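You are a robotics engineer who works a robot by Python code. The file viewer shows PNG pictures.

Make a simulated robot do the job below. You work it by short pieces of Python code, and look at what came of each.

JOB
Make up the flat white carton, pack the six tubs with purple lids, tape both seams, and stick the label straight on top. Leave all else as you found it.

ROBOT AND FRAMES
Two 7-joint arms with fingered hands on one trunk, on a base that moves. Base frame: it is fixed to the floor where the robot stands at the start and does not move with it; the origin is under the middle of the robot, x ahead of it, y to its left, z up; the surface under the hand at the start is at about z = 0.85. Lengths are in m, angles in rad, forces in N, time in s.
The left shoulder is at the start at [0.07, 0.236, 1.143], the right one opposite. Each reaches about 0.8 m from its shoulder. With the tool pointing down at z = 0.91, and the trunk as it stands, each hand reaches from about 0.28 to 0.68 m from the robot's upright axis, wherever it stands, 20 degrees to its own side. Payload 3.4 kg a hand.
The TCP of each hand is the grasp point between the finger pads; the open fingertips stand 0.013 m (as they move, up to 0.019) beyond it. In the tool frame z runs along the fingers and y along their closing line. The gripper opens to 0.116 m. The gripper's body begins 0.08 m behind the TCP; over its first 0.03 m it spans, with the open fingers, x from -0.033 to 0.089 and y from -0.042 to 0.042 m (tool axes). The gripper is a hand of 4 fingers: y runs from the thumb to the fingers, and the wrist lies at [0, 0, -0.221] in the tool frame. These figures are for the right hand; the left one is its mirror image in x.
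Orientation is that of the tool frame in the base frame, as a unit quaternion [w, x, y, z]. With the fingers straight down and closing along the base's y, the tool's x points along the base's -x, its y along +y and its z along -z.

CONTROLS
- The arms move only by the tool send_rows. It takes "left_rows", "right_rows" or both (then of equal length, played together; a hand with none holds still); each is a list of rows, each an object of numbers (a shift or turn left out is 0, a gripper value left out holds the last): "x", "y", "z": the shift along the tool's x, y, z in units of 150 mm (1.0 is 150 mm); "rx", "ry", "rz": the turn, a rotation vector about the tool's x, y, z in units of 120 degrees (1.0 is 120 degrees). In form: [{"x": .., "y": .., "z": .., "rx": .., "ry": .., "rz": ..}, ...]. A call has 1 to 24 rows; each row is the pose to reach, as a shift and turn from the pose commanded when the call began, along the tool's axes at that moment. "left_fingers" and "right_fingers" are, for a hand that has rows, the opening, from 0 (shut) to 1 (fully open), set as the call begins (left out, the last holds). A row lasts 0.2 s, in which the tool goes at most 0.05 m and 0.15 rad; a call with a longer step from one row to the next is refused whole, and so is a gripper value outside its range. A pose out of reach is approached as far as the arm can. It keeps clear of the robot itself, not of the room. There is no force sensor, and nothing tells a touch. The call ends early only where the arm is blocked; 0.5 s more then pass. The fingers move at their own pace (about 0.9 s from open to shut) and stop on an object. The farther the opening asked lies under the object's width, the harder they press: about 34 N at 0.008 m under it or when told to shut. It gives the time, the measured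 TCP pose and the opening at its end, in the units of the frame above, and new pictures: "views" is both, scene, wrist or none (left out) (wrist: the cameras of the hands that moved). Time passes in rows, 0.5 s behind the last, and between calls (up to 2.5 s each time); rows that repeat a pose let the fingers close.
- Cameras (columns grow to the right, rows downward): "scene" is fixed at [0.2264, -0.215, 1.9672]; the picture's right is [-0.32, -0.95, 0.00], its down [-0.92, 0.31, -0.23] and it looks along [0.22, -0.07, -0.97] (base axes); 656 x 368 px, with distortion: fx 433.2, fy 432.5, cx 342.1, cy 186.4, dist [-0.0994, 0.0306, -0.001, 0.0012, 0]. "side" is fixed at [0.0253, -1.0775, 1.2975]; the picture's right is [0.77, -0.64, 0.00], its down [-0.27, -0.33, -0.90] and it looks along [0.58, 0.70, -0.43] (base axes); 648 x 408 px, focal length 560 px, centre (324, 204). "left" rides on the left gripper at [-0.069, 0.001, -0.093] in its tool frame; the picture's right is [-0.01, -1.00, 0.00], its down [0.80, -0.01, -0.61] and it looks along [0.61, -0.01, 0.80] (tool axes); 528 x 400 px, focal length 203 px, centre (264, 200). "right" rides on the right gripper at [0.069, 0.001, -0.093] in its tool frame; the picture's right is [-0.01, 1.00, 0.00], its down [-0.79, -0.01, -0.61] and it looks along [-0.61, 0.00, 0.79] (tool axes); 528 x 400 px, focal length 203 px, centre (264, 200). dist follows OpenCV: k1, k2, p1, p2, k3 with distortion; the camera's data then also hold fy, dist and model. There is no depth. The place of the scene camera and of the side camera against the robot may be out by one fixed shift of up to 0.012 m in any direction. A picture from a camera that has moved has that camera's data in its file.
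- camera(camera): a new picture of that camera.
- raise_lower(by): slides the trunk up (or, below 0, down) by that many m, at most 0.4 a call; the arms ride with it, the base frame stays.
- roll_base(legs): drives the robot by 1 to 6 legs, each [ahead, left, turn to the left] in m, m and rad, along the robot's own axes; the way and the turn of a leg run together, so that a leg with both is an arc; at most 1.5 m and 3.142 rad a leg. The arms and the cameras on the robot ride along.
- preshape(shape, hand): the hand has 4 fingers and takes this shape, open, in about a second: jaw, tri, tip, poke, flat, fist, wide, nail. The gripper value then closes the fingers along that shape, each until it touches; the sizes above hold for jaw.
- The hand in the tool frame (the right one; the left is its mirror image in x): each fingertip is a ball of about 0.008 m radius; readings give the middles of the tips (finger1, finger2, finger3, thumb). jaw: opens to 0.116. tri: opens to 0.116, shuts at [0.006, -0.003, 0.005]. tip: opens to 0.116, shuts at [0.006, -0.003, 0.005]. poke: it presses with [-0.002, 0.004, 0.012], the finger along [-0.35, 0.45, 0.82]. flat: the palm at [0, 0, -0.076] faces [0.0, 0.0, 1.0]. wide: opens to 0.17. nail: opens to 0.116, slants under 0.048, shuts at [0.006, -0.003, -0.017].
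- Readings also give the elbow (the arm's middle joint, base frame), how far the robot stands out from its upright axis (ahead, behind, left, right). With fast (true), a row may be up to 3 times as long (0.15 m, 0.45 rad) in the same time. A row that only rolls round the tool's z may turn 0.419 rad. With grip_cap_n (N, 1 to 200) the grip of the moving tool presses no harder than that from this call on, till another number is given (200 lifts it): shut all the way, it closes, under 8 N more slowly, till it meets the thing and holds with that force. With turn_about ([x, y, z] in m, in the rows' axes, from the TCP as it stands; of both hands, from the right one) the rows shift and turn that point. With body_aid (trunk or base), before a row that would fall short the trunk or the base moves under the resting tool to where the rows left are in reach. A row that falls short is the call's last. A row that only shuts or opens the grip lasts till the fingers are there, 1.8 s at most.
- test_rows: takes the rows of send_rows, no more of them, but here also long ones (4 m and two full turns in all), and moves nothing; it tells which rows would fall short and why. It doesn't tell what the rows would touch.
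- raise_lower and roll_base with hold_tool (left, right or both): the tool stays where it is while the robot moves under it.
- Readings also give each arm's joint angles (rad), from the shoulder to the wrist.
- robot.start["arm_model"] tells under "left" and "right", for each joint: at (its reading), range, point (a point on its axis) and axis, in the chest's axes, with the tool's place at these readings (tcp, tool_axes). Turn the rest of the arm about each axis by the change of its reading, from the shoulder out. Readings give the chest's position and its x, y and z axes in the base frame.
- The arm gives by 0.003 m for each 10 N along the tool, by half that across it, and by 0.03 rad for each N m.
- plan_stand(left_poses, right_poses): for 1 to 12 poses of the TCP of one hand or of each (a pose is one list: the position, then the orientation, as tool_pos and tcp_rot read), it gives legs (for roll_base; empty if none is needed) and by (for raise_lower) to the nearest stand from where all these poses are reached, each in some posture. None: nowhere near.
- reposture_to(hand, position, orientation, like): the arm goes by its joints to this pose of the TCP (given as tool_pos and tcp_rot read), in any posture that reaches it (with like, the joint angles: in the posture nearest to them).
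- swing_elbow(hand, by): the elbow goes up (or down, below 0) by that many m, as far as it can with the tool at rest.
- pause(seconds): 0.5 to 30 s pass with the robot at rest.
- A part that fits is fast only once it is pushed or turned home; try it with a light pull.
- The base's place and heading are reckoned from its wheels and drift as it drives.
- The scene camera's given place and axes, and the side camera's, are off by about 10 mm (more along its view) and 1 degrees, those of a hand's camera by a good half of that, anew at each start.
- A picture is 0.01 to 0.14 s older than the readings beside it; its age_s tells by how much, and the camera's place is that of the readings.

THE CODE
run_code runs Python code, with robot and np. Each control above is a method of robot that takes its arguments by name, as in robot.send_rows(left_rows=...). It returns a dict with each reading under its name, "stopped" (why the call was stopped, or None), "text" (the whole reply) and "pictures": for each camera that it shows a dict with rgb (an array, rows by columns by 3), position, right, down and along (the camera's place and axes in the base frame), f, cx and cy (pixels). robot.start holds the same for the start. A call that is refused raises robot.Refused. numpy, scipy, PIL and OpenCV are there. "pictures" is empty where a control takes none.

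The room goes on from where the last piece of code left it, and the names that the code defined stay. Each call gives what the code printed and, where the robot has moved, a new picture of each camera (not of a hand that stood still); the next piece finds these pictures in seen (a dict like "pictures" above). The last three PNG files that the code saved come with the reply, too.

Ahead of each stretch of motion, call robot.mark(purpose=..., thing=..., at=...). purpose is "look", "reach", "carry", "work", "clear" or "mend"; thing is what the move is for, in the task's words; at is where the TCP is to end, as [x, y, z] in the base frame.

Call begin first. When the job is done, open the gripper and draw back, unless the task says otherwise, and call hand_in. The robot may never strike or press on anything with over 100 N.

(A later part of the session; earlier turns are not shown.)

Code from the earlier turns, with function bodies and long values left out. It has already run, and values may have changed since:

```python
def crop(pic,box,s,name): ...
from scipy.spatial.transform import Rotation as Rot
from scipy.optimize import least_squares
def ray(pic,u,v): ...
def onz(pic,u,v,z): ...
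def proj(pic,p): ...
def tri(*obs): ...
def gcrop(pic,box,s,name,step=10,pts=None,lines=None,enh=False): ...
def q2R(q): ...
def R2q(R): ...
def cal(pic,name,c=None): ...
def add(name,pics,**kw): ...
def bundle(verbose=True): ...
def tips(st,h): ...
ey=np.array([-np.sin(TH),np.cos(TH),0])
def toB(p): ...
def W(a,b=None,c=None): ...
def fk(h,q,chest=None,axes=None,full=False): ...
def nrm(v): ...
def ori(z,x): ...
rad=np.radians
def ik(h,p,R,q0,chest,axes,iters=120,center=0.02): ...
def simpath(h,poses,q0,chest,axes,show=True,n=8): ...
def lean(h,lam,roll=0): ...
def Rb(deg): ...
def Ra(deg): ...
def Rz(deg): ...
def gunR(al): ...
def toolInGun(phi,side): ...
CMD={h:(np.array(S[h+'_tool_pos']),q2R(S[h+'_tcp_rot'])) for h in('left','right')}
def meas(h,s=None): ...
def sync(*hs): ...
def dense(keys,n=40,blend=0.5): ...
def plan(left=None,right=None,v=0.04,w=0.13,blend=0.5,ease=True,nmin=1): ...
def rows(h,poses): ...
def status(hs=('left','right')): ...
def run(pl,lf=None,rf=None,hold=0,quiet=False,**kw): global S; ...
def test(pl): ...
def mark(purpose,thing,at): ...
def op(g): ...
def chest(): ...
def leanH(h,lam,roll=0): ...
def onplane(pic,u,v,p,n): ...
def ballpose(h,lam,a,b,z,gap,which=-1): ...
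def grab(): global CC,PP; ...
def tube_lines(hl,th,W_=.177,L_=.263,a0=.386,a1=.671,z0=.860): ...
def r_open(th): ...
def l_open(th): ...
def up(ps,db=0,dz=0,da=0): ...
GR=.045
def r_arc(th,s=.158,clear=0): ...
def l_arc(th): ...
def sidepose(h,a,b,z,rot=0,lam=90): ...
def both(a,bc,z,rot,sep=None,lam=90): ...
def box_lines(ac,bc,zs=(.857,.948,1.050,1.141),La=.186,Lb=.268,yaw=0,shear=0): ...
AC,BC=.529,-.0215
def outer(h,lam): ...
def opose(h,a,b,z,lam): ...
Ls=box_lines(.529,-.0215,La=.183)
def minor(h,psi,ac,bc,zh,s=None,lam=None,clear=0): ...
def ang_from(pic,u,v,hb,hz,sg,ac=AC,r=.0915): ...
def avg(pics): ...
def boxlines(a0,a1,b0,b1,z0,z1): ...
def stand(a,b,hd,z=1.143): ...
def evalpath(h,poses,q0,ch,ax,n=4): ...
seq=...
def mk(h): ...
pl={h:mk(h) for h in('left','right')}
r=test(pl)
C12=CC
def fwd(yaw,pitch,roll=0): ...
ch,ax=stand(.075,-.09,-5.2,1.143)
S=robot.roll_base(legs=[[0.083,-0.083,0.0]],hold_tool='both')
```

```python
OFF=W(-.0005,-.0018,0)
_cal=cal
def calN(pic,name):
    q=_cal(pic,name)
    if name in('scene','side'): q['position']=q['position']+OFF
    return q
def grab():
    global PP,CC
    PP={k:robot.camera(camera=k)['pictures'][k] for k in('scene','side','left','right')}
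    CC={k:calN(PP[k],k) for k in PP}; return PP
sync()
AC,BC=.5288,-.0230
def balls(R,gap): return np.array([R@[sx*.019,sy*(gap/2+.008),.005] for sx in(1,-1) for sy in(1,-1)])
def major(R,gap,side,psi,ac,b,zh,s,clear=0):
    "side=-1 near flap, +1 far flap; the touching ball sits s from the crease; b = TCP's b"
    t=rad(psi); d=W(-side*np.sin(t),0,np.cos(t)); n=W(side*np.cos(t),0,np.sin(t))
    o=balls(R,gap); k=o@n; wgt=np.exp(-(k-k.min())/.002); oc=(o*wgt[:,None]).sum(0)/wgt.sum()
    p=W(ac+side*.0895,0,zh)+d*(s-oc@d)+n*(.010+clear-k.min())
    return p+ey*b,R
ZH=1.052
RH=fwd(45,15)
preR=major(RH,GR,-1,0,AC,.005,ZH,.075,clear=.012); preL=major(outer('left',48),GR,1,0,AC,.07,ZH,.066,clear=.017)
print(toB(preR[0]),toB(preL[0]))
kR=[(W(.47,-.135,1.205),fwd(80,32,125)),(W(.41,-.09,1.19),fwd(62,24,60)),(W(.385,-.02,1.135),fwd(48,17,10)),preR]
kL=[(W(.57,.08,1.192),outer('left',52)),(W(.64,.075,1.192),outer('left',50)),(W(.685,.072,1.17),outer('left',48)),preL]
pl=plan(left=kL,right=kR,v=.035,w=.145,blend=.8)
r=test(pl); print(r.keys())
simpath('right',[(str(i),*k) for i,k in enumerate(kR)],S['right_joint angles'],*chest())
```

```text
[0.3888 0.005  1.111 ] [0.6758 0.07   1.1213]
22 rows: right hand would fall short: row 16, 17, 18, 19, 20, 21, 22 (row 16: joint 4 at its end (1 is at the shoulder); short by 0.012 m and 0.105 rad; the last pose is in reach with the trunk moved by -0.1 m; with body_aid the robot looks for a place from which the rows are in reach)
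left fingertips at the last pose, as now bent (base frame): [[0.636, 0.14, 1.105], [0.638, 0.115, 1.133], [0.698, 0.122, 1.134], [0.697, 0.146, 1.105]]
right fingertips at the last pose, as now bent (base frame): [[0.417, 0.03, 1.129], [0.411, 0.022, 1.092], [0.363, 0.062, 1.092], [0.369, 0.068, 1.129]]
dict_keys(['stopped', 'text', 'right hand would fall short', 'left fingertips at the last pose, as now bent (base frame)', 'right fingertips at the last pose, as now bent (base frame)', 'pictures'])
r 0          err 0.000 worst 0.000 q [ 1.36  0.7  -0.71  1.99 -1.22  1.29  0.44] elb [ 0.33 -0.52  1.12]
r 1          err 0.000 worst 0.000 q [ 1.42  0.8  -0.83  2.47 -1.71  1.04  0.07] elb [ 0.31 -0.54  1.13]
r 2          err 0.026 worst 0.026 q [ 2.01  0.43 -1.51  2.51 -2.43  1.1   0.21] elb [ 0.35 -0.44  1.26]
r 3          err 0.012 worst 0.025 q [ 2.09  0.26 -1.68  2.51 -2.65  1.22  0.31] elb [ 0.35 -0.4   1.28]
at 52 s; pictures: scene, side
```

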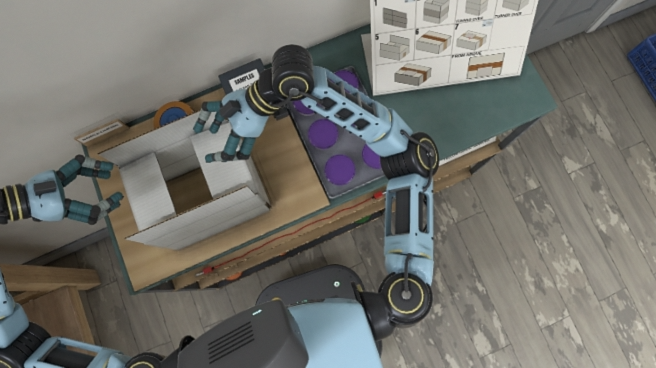

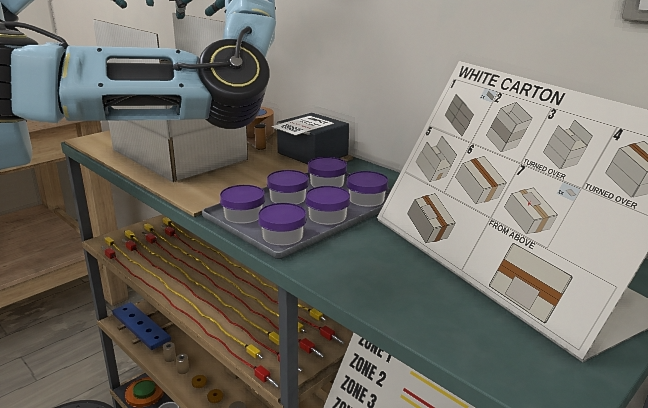

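```python
def knuckle(gap):
    ty=gap/2+.008; d=np.hypot(ty-.028,.085); a=np.arccos(np.clip((.044**2+d*d-.053**2)/(2*.044*d),-1,1))+np.arctan2(ty-.028,.085)
    return .028+.044*np.sin(a),-.08+.044*np.cos(a)
def spheres(R,gap):
    ky,kz=knuckle(gap); o=[];r=[]
    for sx in(1,-1):
        for sy in(1,-1):
            for f in np.linspace(0,1,6):
                o.append(R@[sx*.019,sy*((gap/2+.008)*(1-f)+ky*f),.005*(1-f)+kz*f]); r.append(.008+.0025*f)
    return np.array(o),np.array(r)
def major(R,gap,side,psi,ac,b,zh,s,clear=0):
    "side=-1 near flap, +1 far flap; the leading low fingertip sits s from the crease; b = TCP's b"
    t=rad(psi); d=W(-side*np.sin(t),0,np.cos(t)); n=W(side*np.cos(t),0,np.sin(t))
    ob=balls(R,gap); lead=ob[np.argmin(ob@W(side*.7,0,.7))]
    o,r=spheres(R,gap); sd_=s-lead@d
    on=(o@d+sd_)<.094
    k=(o@n-r)[on].min()
    return W(ac+side*.0895,0,zh)+d*sd_+n*(.002+clear-k)+ey*b,R
def RHp(psi): return fwd(np.interp(psi,[0,25,75],[68,64,45]),15)
preR=major(RHp(0),GR,-1,0,AC,.03,ZH,.05,clear=.012); preL=major(outer('left',48),GR,1,0,AC,.075,ZH,.064,clear=.008)
print(toB(preR[0]),toB(preL[0]))
kR=[(W(.49,-.10,1.21),fwd(86,32,130)),(W(.44,-.03,1.215),fwd(80,26,70)),(W(.385,.025,1.18),fwd(72,19,15)),preR]
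kL=[(W(.57,.08,1.192),outer('left',52)),(W(.64,.078,1.192),outer('left',50)),(W(.685,.075,1.17),outer('left',48)),preL]
pl=plan(left=kL,right=kR,v=.035,w=.145,blend=.8)
r=test(pl)
def foldpaths(psis,ac,zh,bR=.03,bR1=.0,bL=.075):
    Rr=[major(RHp(p),GR,-1,p,ac,np.interp(p,[20,80],[bR,bR1]),zh,np.interp(p,[0,45,80],[.05,.066,.076])) for p in psis]
    Ll=[major(outer('left',np.interp(p,[0,90],[48,42])),GR,1,p,ac,bL,zh,.064) for p in psis]
    return Ll,Rr
Ll,Rr=foldpaths([0,15,30,45,60,75,90],AC,ZH)
simpath('right',[(str(i),*k) for i,k in enumerate(kR+Rr)],S['right_joint angles'],*chest())
for l,r_ in zip(Ll,Rr): print(toB(l[0]),toB(r_[0]))
# clearance of the right hand's fingers and camera from the standing near flap on the way in
for p,R in pl['right']:
    o,rr=spheres(R,GR); o=np.vstack([o,R@[.075,0,-.093],R@[0,0,-.1],R@[0,0,-.221]]); rr=np.r_[rr,.022,.045,.05]
    q=toB(o+p); dd=np.sqrt((q[:,0]-(AC-.0895))**2+np.maximum(0,q[:,2]-1.143)**2+np.maximum(0,np.abs(q[:,1]-BC)-.128)**2)-rr
    print(round(dd.min(),3),end=' ')
```

```text
[0.3833 0.03   1.1216] [0.6862 0.075  1.1335]
22 rows: every row is in reach
left fingertips at the last pose, as now bent (base frame): [[0.646, 0.146, 1.117], [0.648, 0.121, 1.145], [0.708, 0.128, 1.146], [0.707, 0.152, 1.117]]
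right fingertips at the last pose, as now bent (base frame): [[0.412, 0.067, 1.14], [0.409, 0.057, 1.103], [0.35, 0.075, 1.103], [0.352, 0.084, 1.14]]
r 0          err 0.000 worst 0.000 q [ 1.42  0.54 -0.78  1.81 -1.21  1.32  0.41] elb [ 0.35 -0.48  1.13]
r 1          err 0.000 worst 0.000 q [ 1.45  0.49 -0.87  2.06 -1.45  1.07 -0.24] elb [ 0.36 -0.47  1.13]
r 2          err 0.000 worst 0.000 q [ 1.54  0.46 -1.13  2.35 -2.03  0.87 -0.56] elb [ 0.37 -0.46  1.15]
r 3          err 0.000 worst 0.000 q [ 1.37  0.46 -1.29  2.46 -2.49  0.86 -0.62] elb [ 0.36 -0.46  1.1 ]
r 4          err 0.000 worst 0.000 q [ 1.28  0.45 -1.23  2.43 -2.45  0.87 -0.73] elb [ 0.36 -0.45  1.08]
r 5          err 0.000 worst 0.000 q [ 1.25  0.42 -1.18  2.38 -2.44  0.91 -0.77] elb [ 0.36 -0.45  1.07]
r 6          err 0.000 worst 0.000 q [ 1.24  0.41 -1.17  2.36 -2.47  0.95 -0.76] elb [ 0.36 -0.44  1.07]
r 7          err 0.000 worst 0.000 q [ 1.23  0.4  -1.18  2.35 -2.57  1.01 -0.69] elb [ 0.36 -0.44  1.07]
r 8          err 0.000 worst 0.000 q [ 1.24  0.4  -1.23  2.33 -2.68  1.07 -0.59] elb [ 0.36 -0.44  1.07]
r 9          err 0.000 worst 0.000 q [ 1.28  0.4  -1.31  2.32 -2.79  1.12 -0.47] elb [ 0.37 -0.44  1.08]
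r 10         err 0.000 worst 0.000 q [ 1.28  0.44 -1.37  2.31 -2.84  1.06 -0.43] elb [ 0.36 -0.45  1.07]
[0.6782 0.075  1.1335] [0.3953 0.03   1.1216]
[0.6535 0.075  1.1368] [0.4162 0.03   1.1277]
[0.6278 0.075  1.1309] [0.4341 0.025  1.1292]
[0.6106 0.075  1.1213] [0.4535 0.0175 1.1254]
[0.5984 0.075  1.1095] [0.4716 0.01   1.1154]
[0.5896 0.075  1.0948] [0.4872 0.0025 1.1006]
[0.5848 0.075  1.0784] [0.4938 0.     1.0816]
0.05 0.047 0.044 0.043 0.042 0.041 0.04 0.04 0.038 0.035 0.033 0.03 0.028 0.025 0.023 0.021 0.02 0.02 0.019 0.016 0.015 0.012
at 52 s; pictures: scene, side
```

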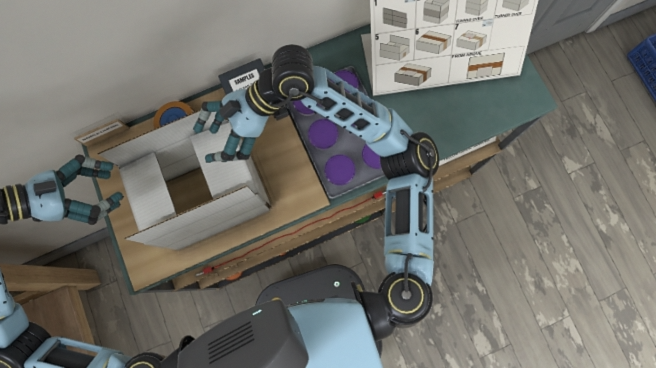

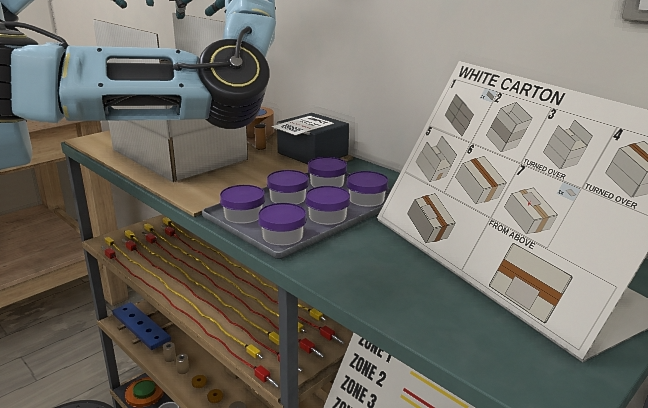

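```python
mark('reach','long flaps of the carton bottom',preR[0])
run(pl)
Ll,Rr=foldpaths([0,8,18,28,38,46,50],AC,ZH)
mark('work','long flaps of the carton bottom: fold down',Rr[-1][0])
run({'left':Ll,'right':Rr})
grab()
Ls=box_lines(AC,BC,La=.183)
gcrop(CC['scene'],(40,70,320,290),5,'a.png',lines=Ls[0:1]+Ls[2:3],pts=np.vstack([tips(S,'left'),tips(S,'right')]))
```

```text
22 rows
L B [0.6862 0.075  1.1337] err mm [ 0.  -0.   0.2] rot [-0.     0.005 -0.004] open 0.045 q [ 1.53  0.66 -0.87  0.89 -1.22  1.77  0.48] elb [0.41 0.27 1.15]
R B [0.385  0.0292 1.1206] err mm [ 1.7 -0.8 -1. ] rot [0.002 0.002 0.003] open 0.0464 q [ 1.18  0.41 -1.17  2.47 -2.46  0.96 -0.78] elb [ 0.36 -0.45  1.06]
t 58.2 stopped None chest [ 0.0786 -0.0915  1.143 ]
7 rows
L B [0.6064 0.0769 1.1283] err mm [ 0.2  1.9 10.6] rot [ 0.004  0.026 -0.021] open 0.0427 q [ 1.38  0.92 -0.81  1.4  -1.12  1.72  0.71] elb [0.37 0.33 1.13]
R B [0.4489 0.013  1.1271] err mm [-10.8  -2.    4.5] rot [0.002 0.011 0.004] open 0.0424 q [ 1.19  0.39 -1.14  2.37 -2.58  1.08 -0.69] elb [ 0.36 -0.44  1.06]
t 60.2 stopped None chest [ 0.0737 -0.0927  1.1442]
at 60 s; pictures: scene, right, left, side, a.png
```

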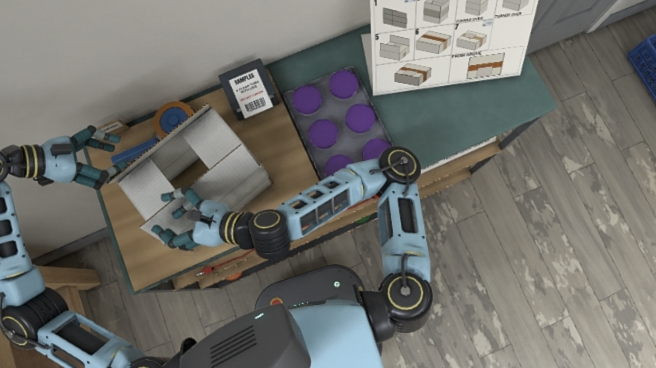

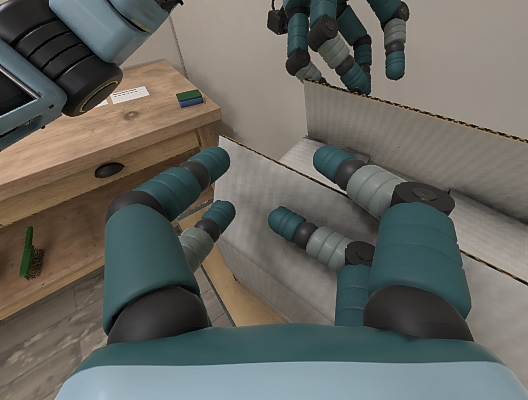

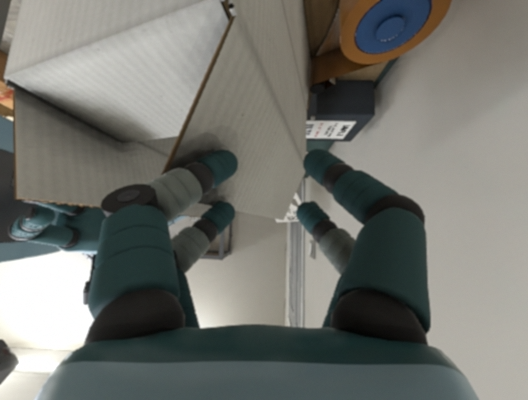

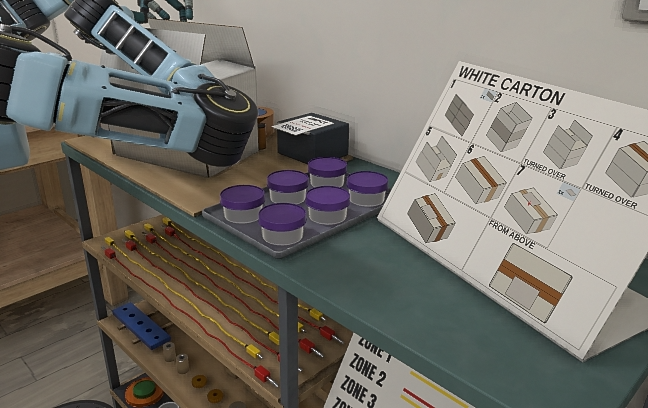

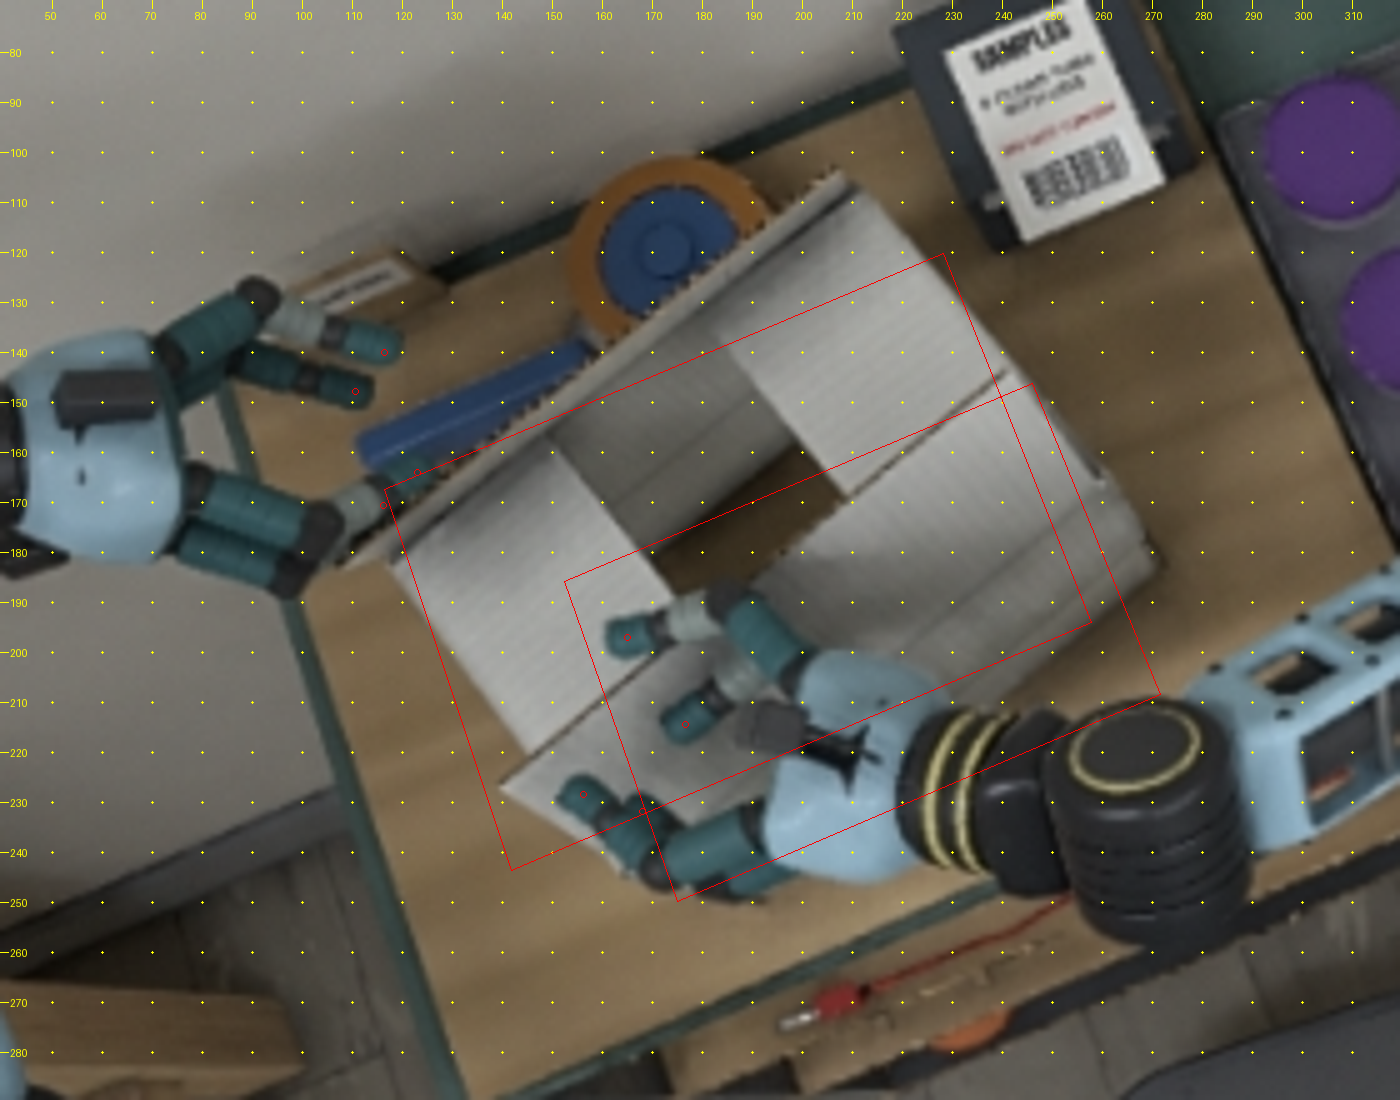

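```python
P13=PP; C13=CC; S13=S
print(S['left_fingertips'],S['right_fingertips'])
gcrop(CC['left'],(0,0,340,240),4.4,'a.png',step=20)
gcrop(CC['right'],(200,50,528,330),4.5,'b.png',step=20)
gcrop(CC['side'],(90,0,290,200),7,'c.png',step=20)
```

```text
[[-0.0187, 0.0215, 0.003], [0.0187, 0.0259, 0.0038], [0.0188, -0.0291, 0.0043], [-0.0179, -0.0313, 0.0043]] [[0.0196, 0.0315, 0.0041], [-0.0184, 0.0064, -0.0038], [-0.0189, -0.0308, 0.005], [0.0193, -0.0306, 0.0044]]
at 60 s; pictures: a.png, b.png, c.png
```

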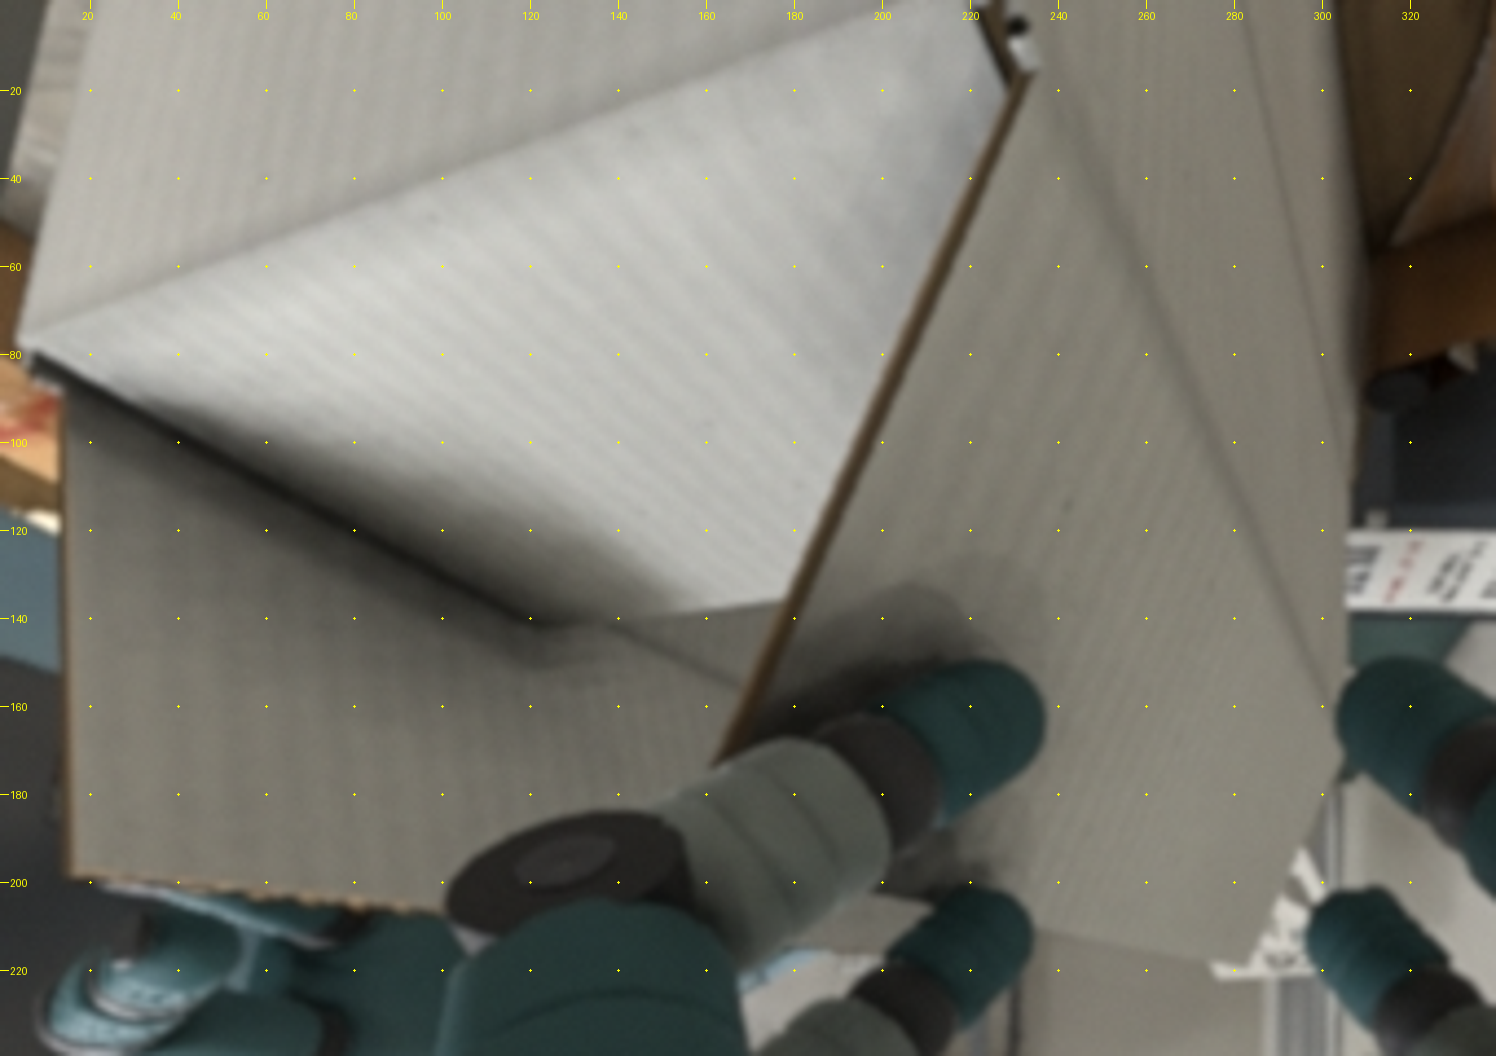

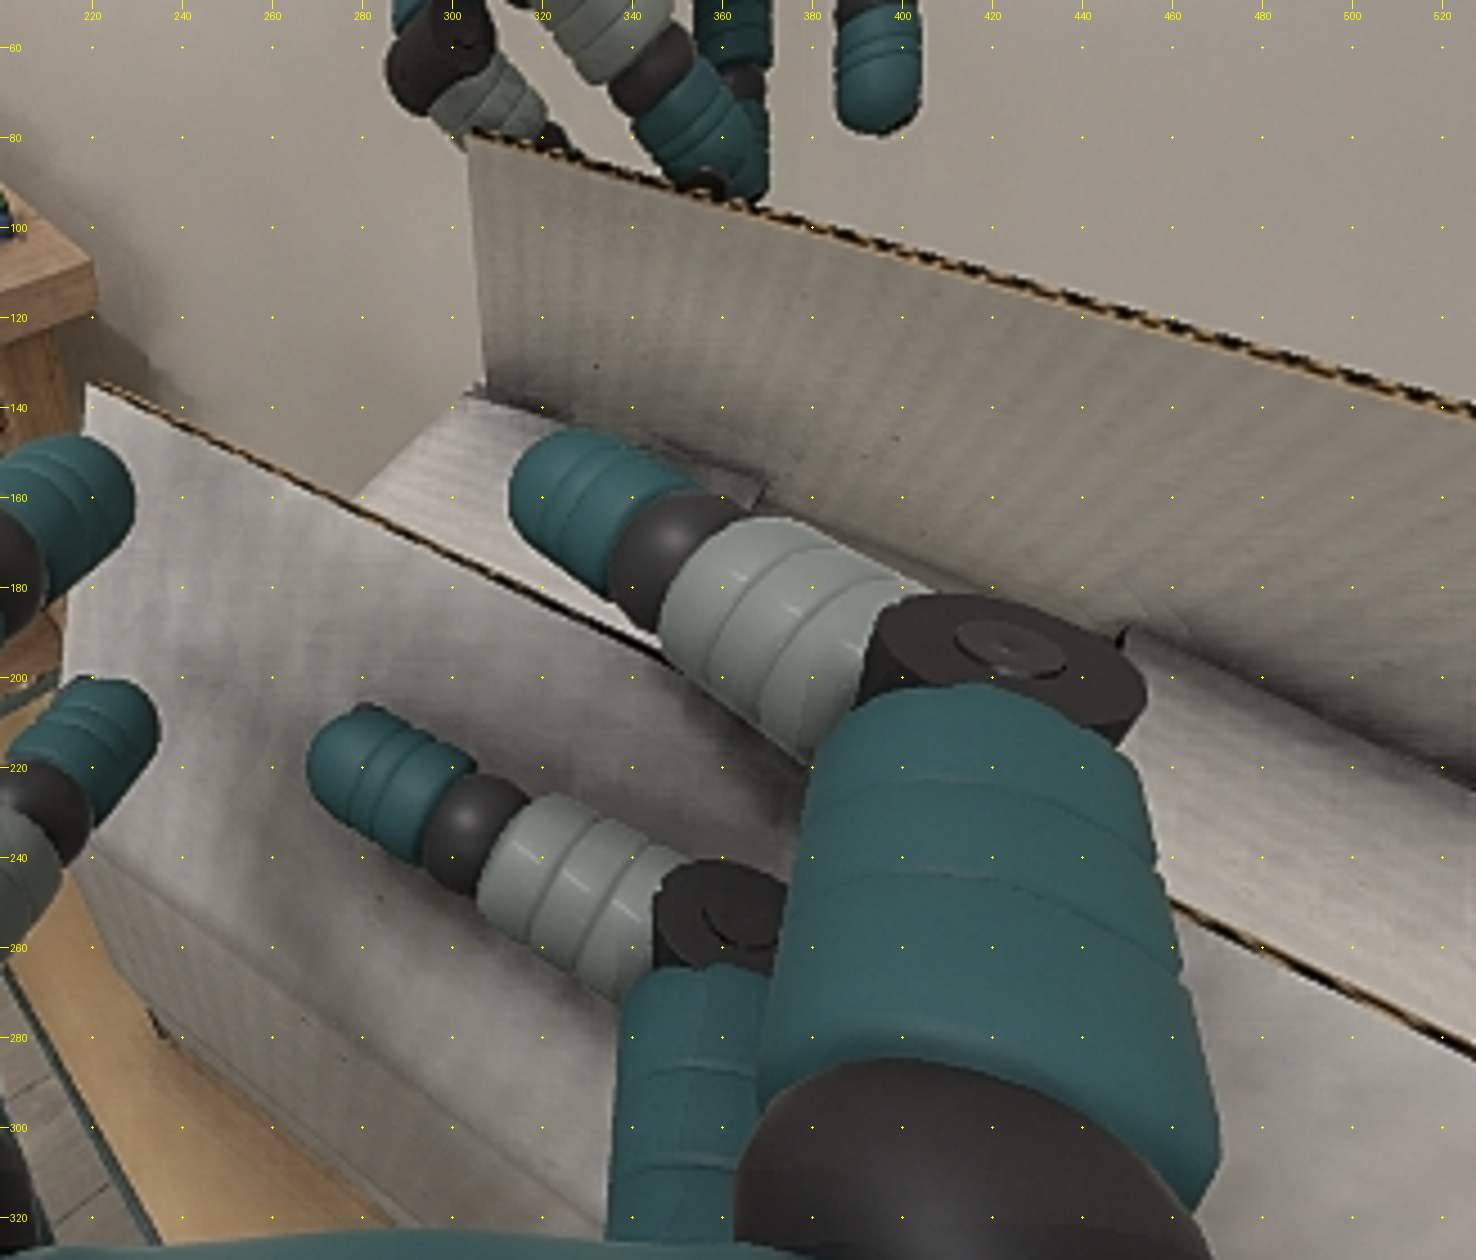

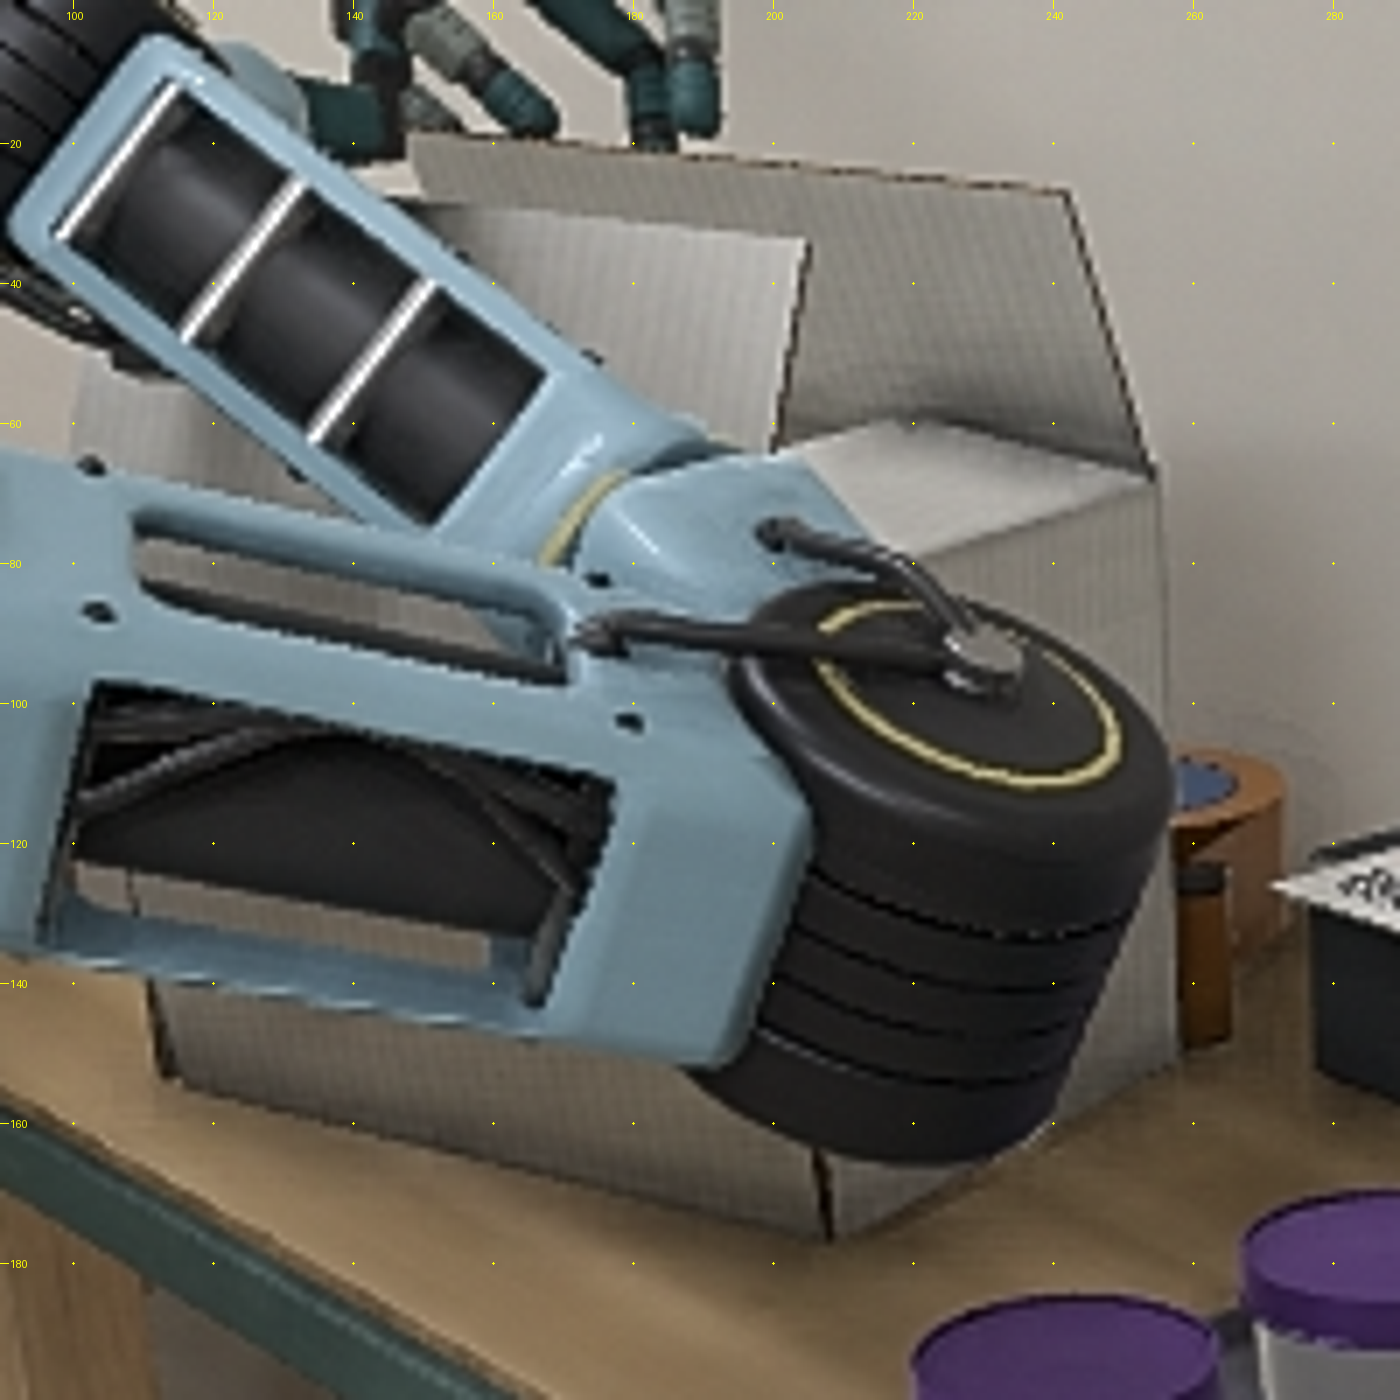

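```python
Lb,Rb_=foldpaths([38,26,14],AC,ZH)
kL=[Lb[0],Lb[1],up(Lb[2],0,.012),(W(.64,.08,1.19),outer('left',45))]
kR=[Rb_[0],Rb_[1],up(Rb_[2],0,.015),(W(.43,-.01,1.195),fwd(75,28))]
pl=plan(left=kL,right=kR,v=.025,w=.12,blend=.7)
test(pl)
mark('mend','long flaps wedged on the short flaps: back off',kR[-1][0])
run(pl)
grab()
gcrop(CC['scene'],(70,80,300,280),6,'a.png')
gcrop(CC['side'],(80,0,290,200),6.5,'b.png')
```

```text
6 rows: every row is in reach
left fingertips at the last pose, as now bent (base frame): [[0.608, 0.15, 1.175], [0.606, 0.122, 1.201], [0.661, 0.128, 1.201], [0.66, 0.153, 1.174]]
right fingertips at the last pose, as now bent (base frame): [[0.462, 0.038, 1.211], [0.434, 0.018, 1.181], [0.398, 0.032, 1.177], [0.401, 0.048, 1.211]]
6 rows
L B [0.6414 0.0797 1.1919] err mm [ 1.4 -0.3  1.9] rot [ 0.001  0.003 -0.001] open 0.0455 q [ 1.6   0.75 -0.83  1.1  -1.18  1.84  0.69] elb [0.4  0.28 1.17]
R B [ 0.4314 -0.0101  1.1954] err mm [ 1.4 -0.1  0.4] rot [-0.001  0.001  0.001] open 0.046 q [ 1.49  0.46 -0.94  2.14 -1.62  1.07 -1.25] elb [ 0.37 -0.46  1.14]
t 62.1 stopped None chest [ 0.0794 -0.0917  1.1434]
at 62 s; pictures: scene, right, left, side, a.png, b.png
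```

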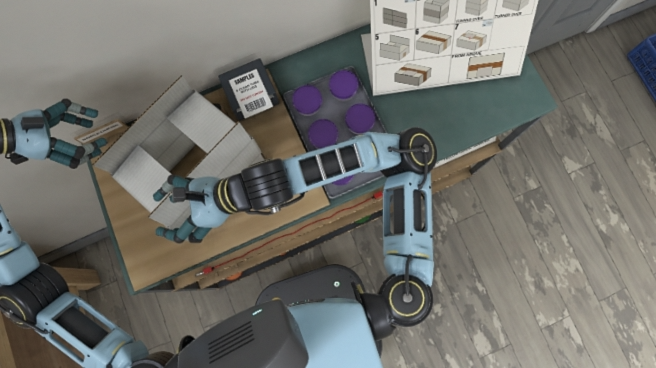

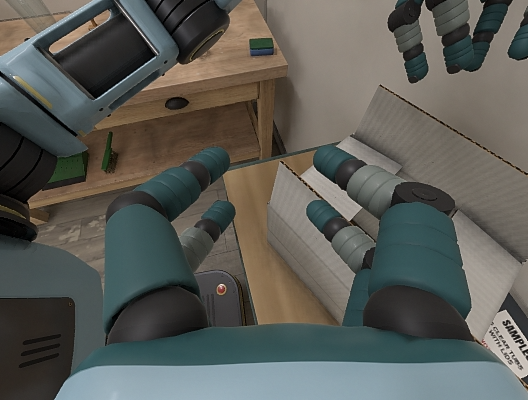

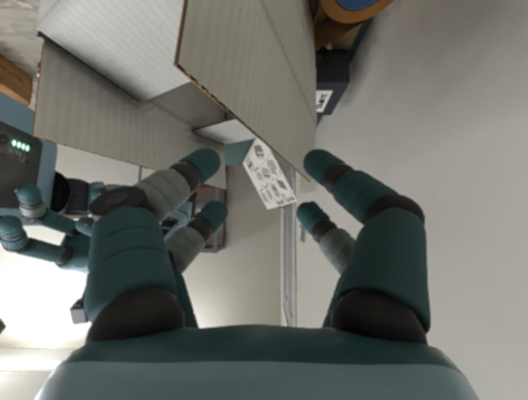

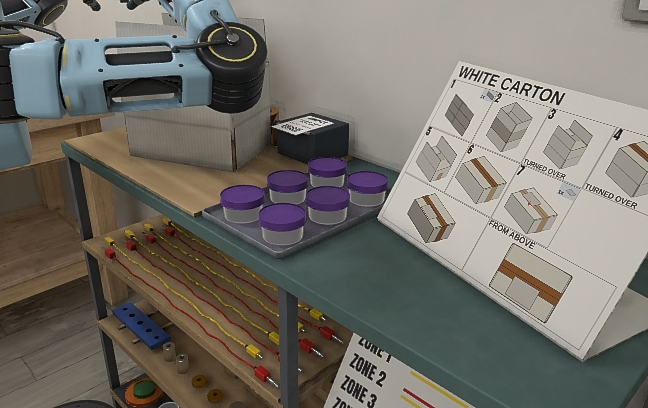

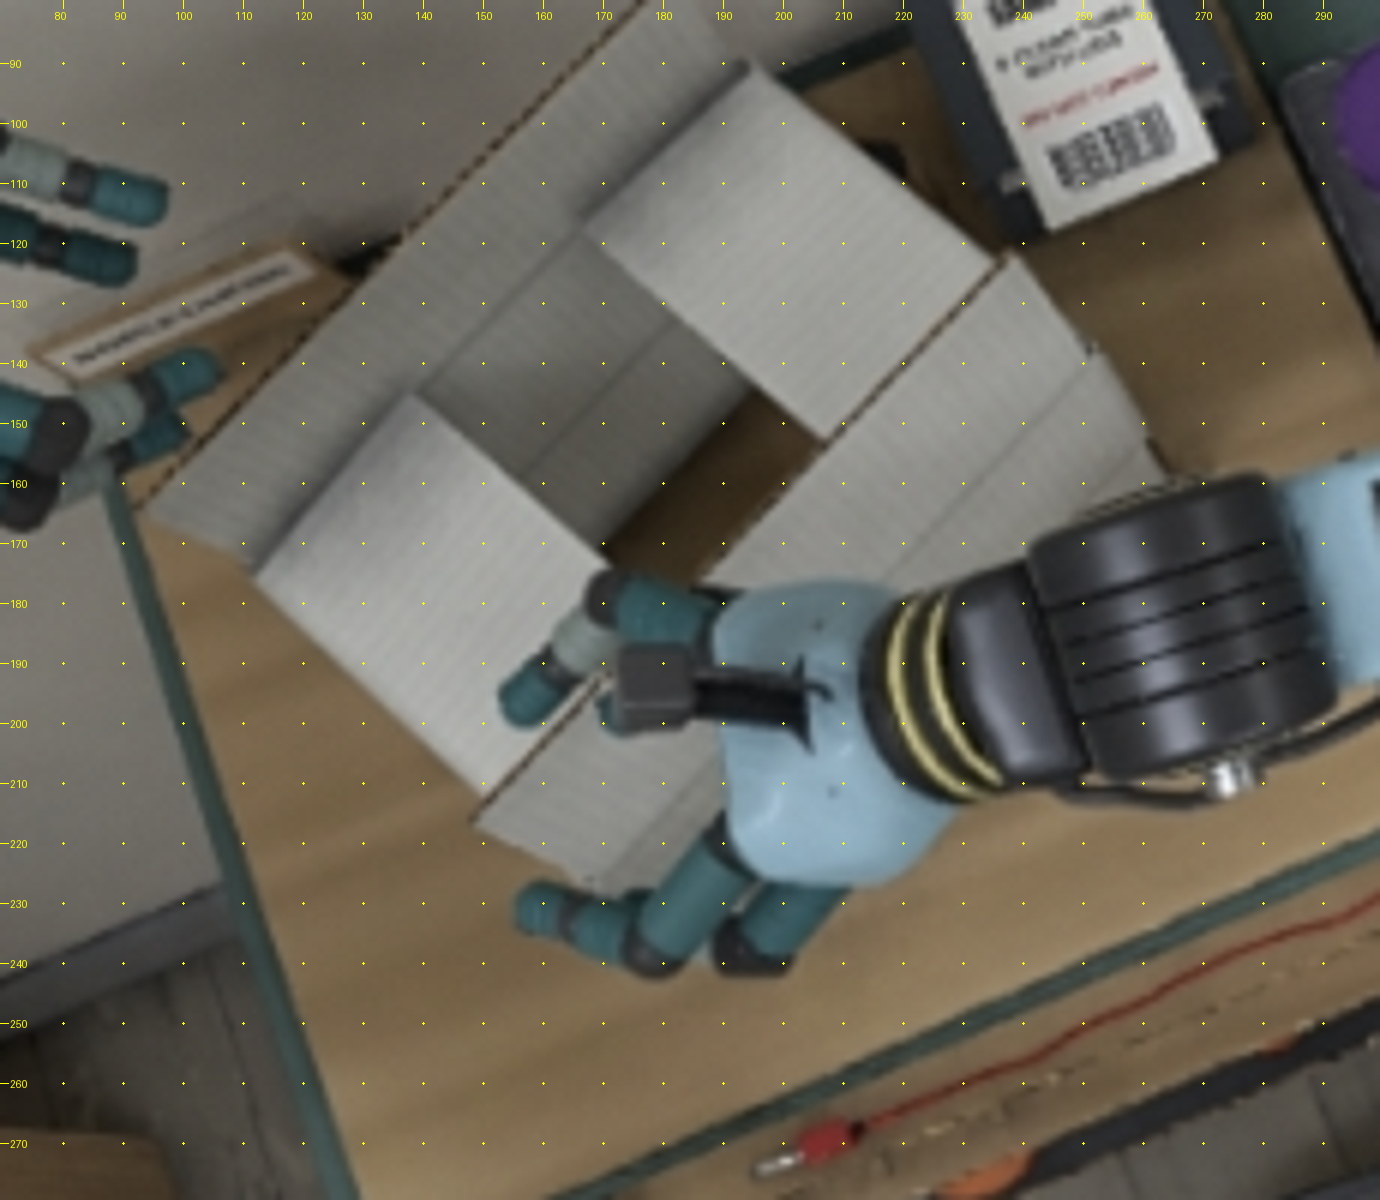

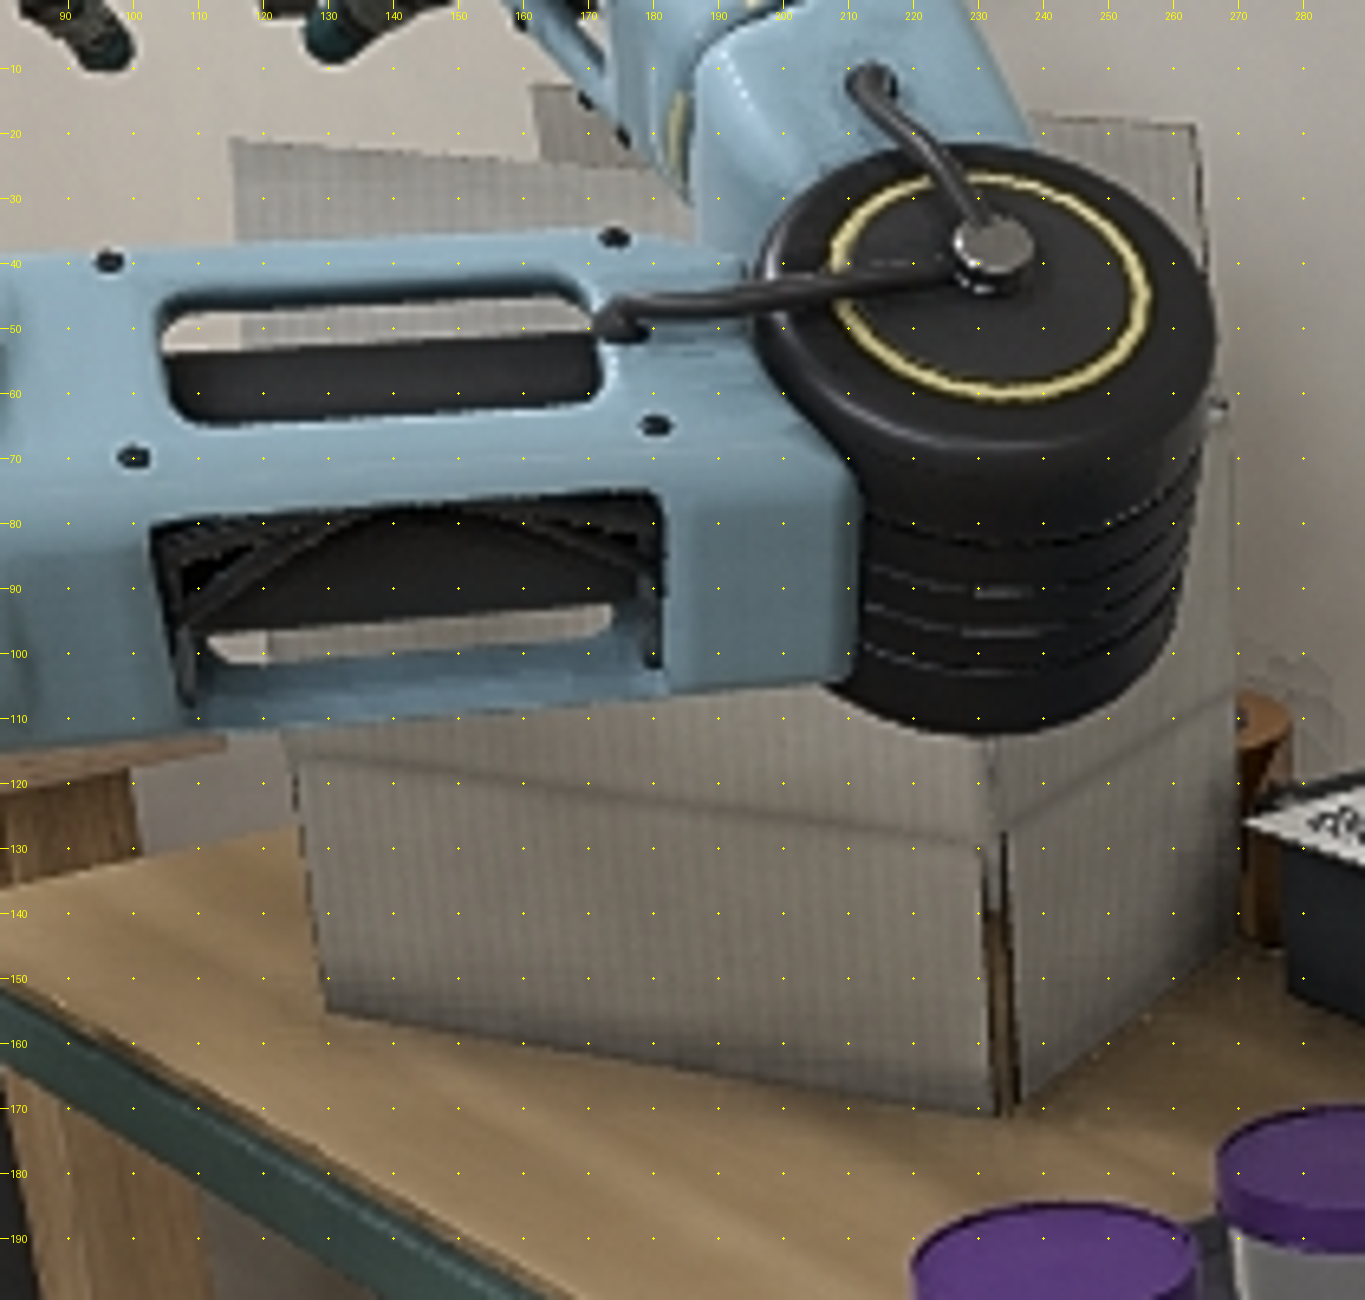

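```python
P14=PP; C14=CC
HA,HB=.0895,.132   # half spans between crease lines
def boxpt(x,name):
    "x: ac,bc,yaw,shear,zh,psiNear,psiFar,psiR,psiL ; name e.g. 'hNR','tNR' (long flap tip),'mNR' (short flap tip),'bNR' (foot)"
    ac,bc,yaw,sh,zh,pn,pf,pr,pl_=x[:9]; k,sa,sb=name[0],(-1 if name[1]=='N' else 1),(-1 if name[2]=='R' else 1)
    e1=np.array([np.cos(rad(yaw)),np.sin(rad(yaw)),0]); e2=np.array([-np.sin(rad(yaw+sh)),np.cos(rad(yaw+sh)),0])
    n1=np.array([e2[1],-e2[0],0]); n2=np.array([-e1[1],e1[0],0]); c=np.array([ac,bc,zh])
    if k=='h': p=c+sa*(HA+.001)*e1+sb*(HB+.001)*e2
    elif k=='b': p=c+sa*(HA+.001)*e1+sb*(HB-.003)*e2; p[2]=.857
    elif k=='w': p=c+sa*(HA+.001)*e1+sb*(HB+.001)*e2; p[2]=zh-.103
    elif k=='t':
        ps=rad(pn if sa<0 else pf); p=c+sa*HA*e1+sb*(HB-.004)*e2+.090*(np.cos(ps)*np.array([0,0,1.])-sa*np.sin(ps)*n1)
    elif k=='m':
        ps=rad(pr if sb<0 else pl_); p=c+sa*(HA-.004)*e1+sb*HB*e2+.0915*(np.cos(ps)*np.array([0,0,1.])-sb*np.sin(ps)*n2)-[0,0,.002]
    return W(p)
def fitbox(obs,x0,fix=(),prior=(.05,.05,30,3,.002,20,20,10,10)):
    x0=np.array(x0,float)
    def res(x):
        r=[]
        for pic,n,u,v in obs: r+=list((proj(pic,boxpt(x,n))[0]-[u,v])/.7)
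        pr=np.array(prior,float); pr[list(fix)]=1e-5
        return np.r_[r,(x-x0)/pr]
    s=least_squares(res,x0,loss='soft_l1',x_scale=np.array(prior)); print('box',np.round(s.x,4),'res px',np.round(s.fun[:2*len(obs)]*.7,1)); return s.x
def boxdraw(x):
    L=[[boxpt(x,k+c) for c in('NR','FR','FL','NL','NR')] for k in('h','w')]
    L+=[[boxpt(x,n) for n in(k+a+'R',t+a+'R',t+a+'L',k+a+'L')] for a in'NF' for k,t in(('h','t'),)]
    L+=[[boxpt(x,n) for n in('hN'+b_,'mN'+b_,'mF'+b_,'hF'+b_)] for b_ in'RL']
    L+=[[boxpt(x,'h'+c),boxpt(x,'w'+c)] for c in('NR','FR','FL','NL')]
    return L
sc_,sd_=CC['scene'],CC['side']
obs=[(sc_,'hFR',194.5,89.5),(sc_,'hFL',111,174.5),(sc_,'hNR',251,137.5),(sc_,'hNL',168,226),(sc_,'tNR',237.5,121.5),(sc_,'tNL',148,216.5),(sc_,'tFL',92,164),(sc_,'mFR',166.5,117.5),(sc_,'mFL',138,145),
 (sd_,'bNR',233,171),(sd_,'bNL',129.5,155),(sd_,'bFR',269.5,146),(sd_,'tNL',115,21),(sd_,'tFR',263.5,19),(sd_,'tFL',161.5,13)]
X=fitbox(obs,[.58,-.02,25,0,1.052,5,5,84,84])
gcrop(CC['scene'],(70,60,300,260),6,'a.png',lines=boxdraw(X))
gcrop(CC['left'],(0,0,420,240),3.5,'b.png',lines=boxdraw(X)[2:6],step=20)
gcrop(CC['right'],(220,60,528,380),4,'c.png',lines=boxdraw(X)[2:6],step=20)
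```

```text
box [ 0.5839 -0.0321 26.0987 -0.5732  1.0514  6.6053  3.4082 81.8163 79.8471] res px [ 0.  -0.3 -0.2  0.6  1.2  0.  -0.6  2.5  0.2  0.1 -0.5  0.8  0.2  0.8 -0.5  0.3  0.2 -0.8  0.8  0.6  0.3  0.  -0.2 -1.2  0.5  0.   1.1  0.2  0.3 -0.8]
at 62 s; pictures: a.png, b.png, c.png
```

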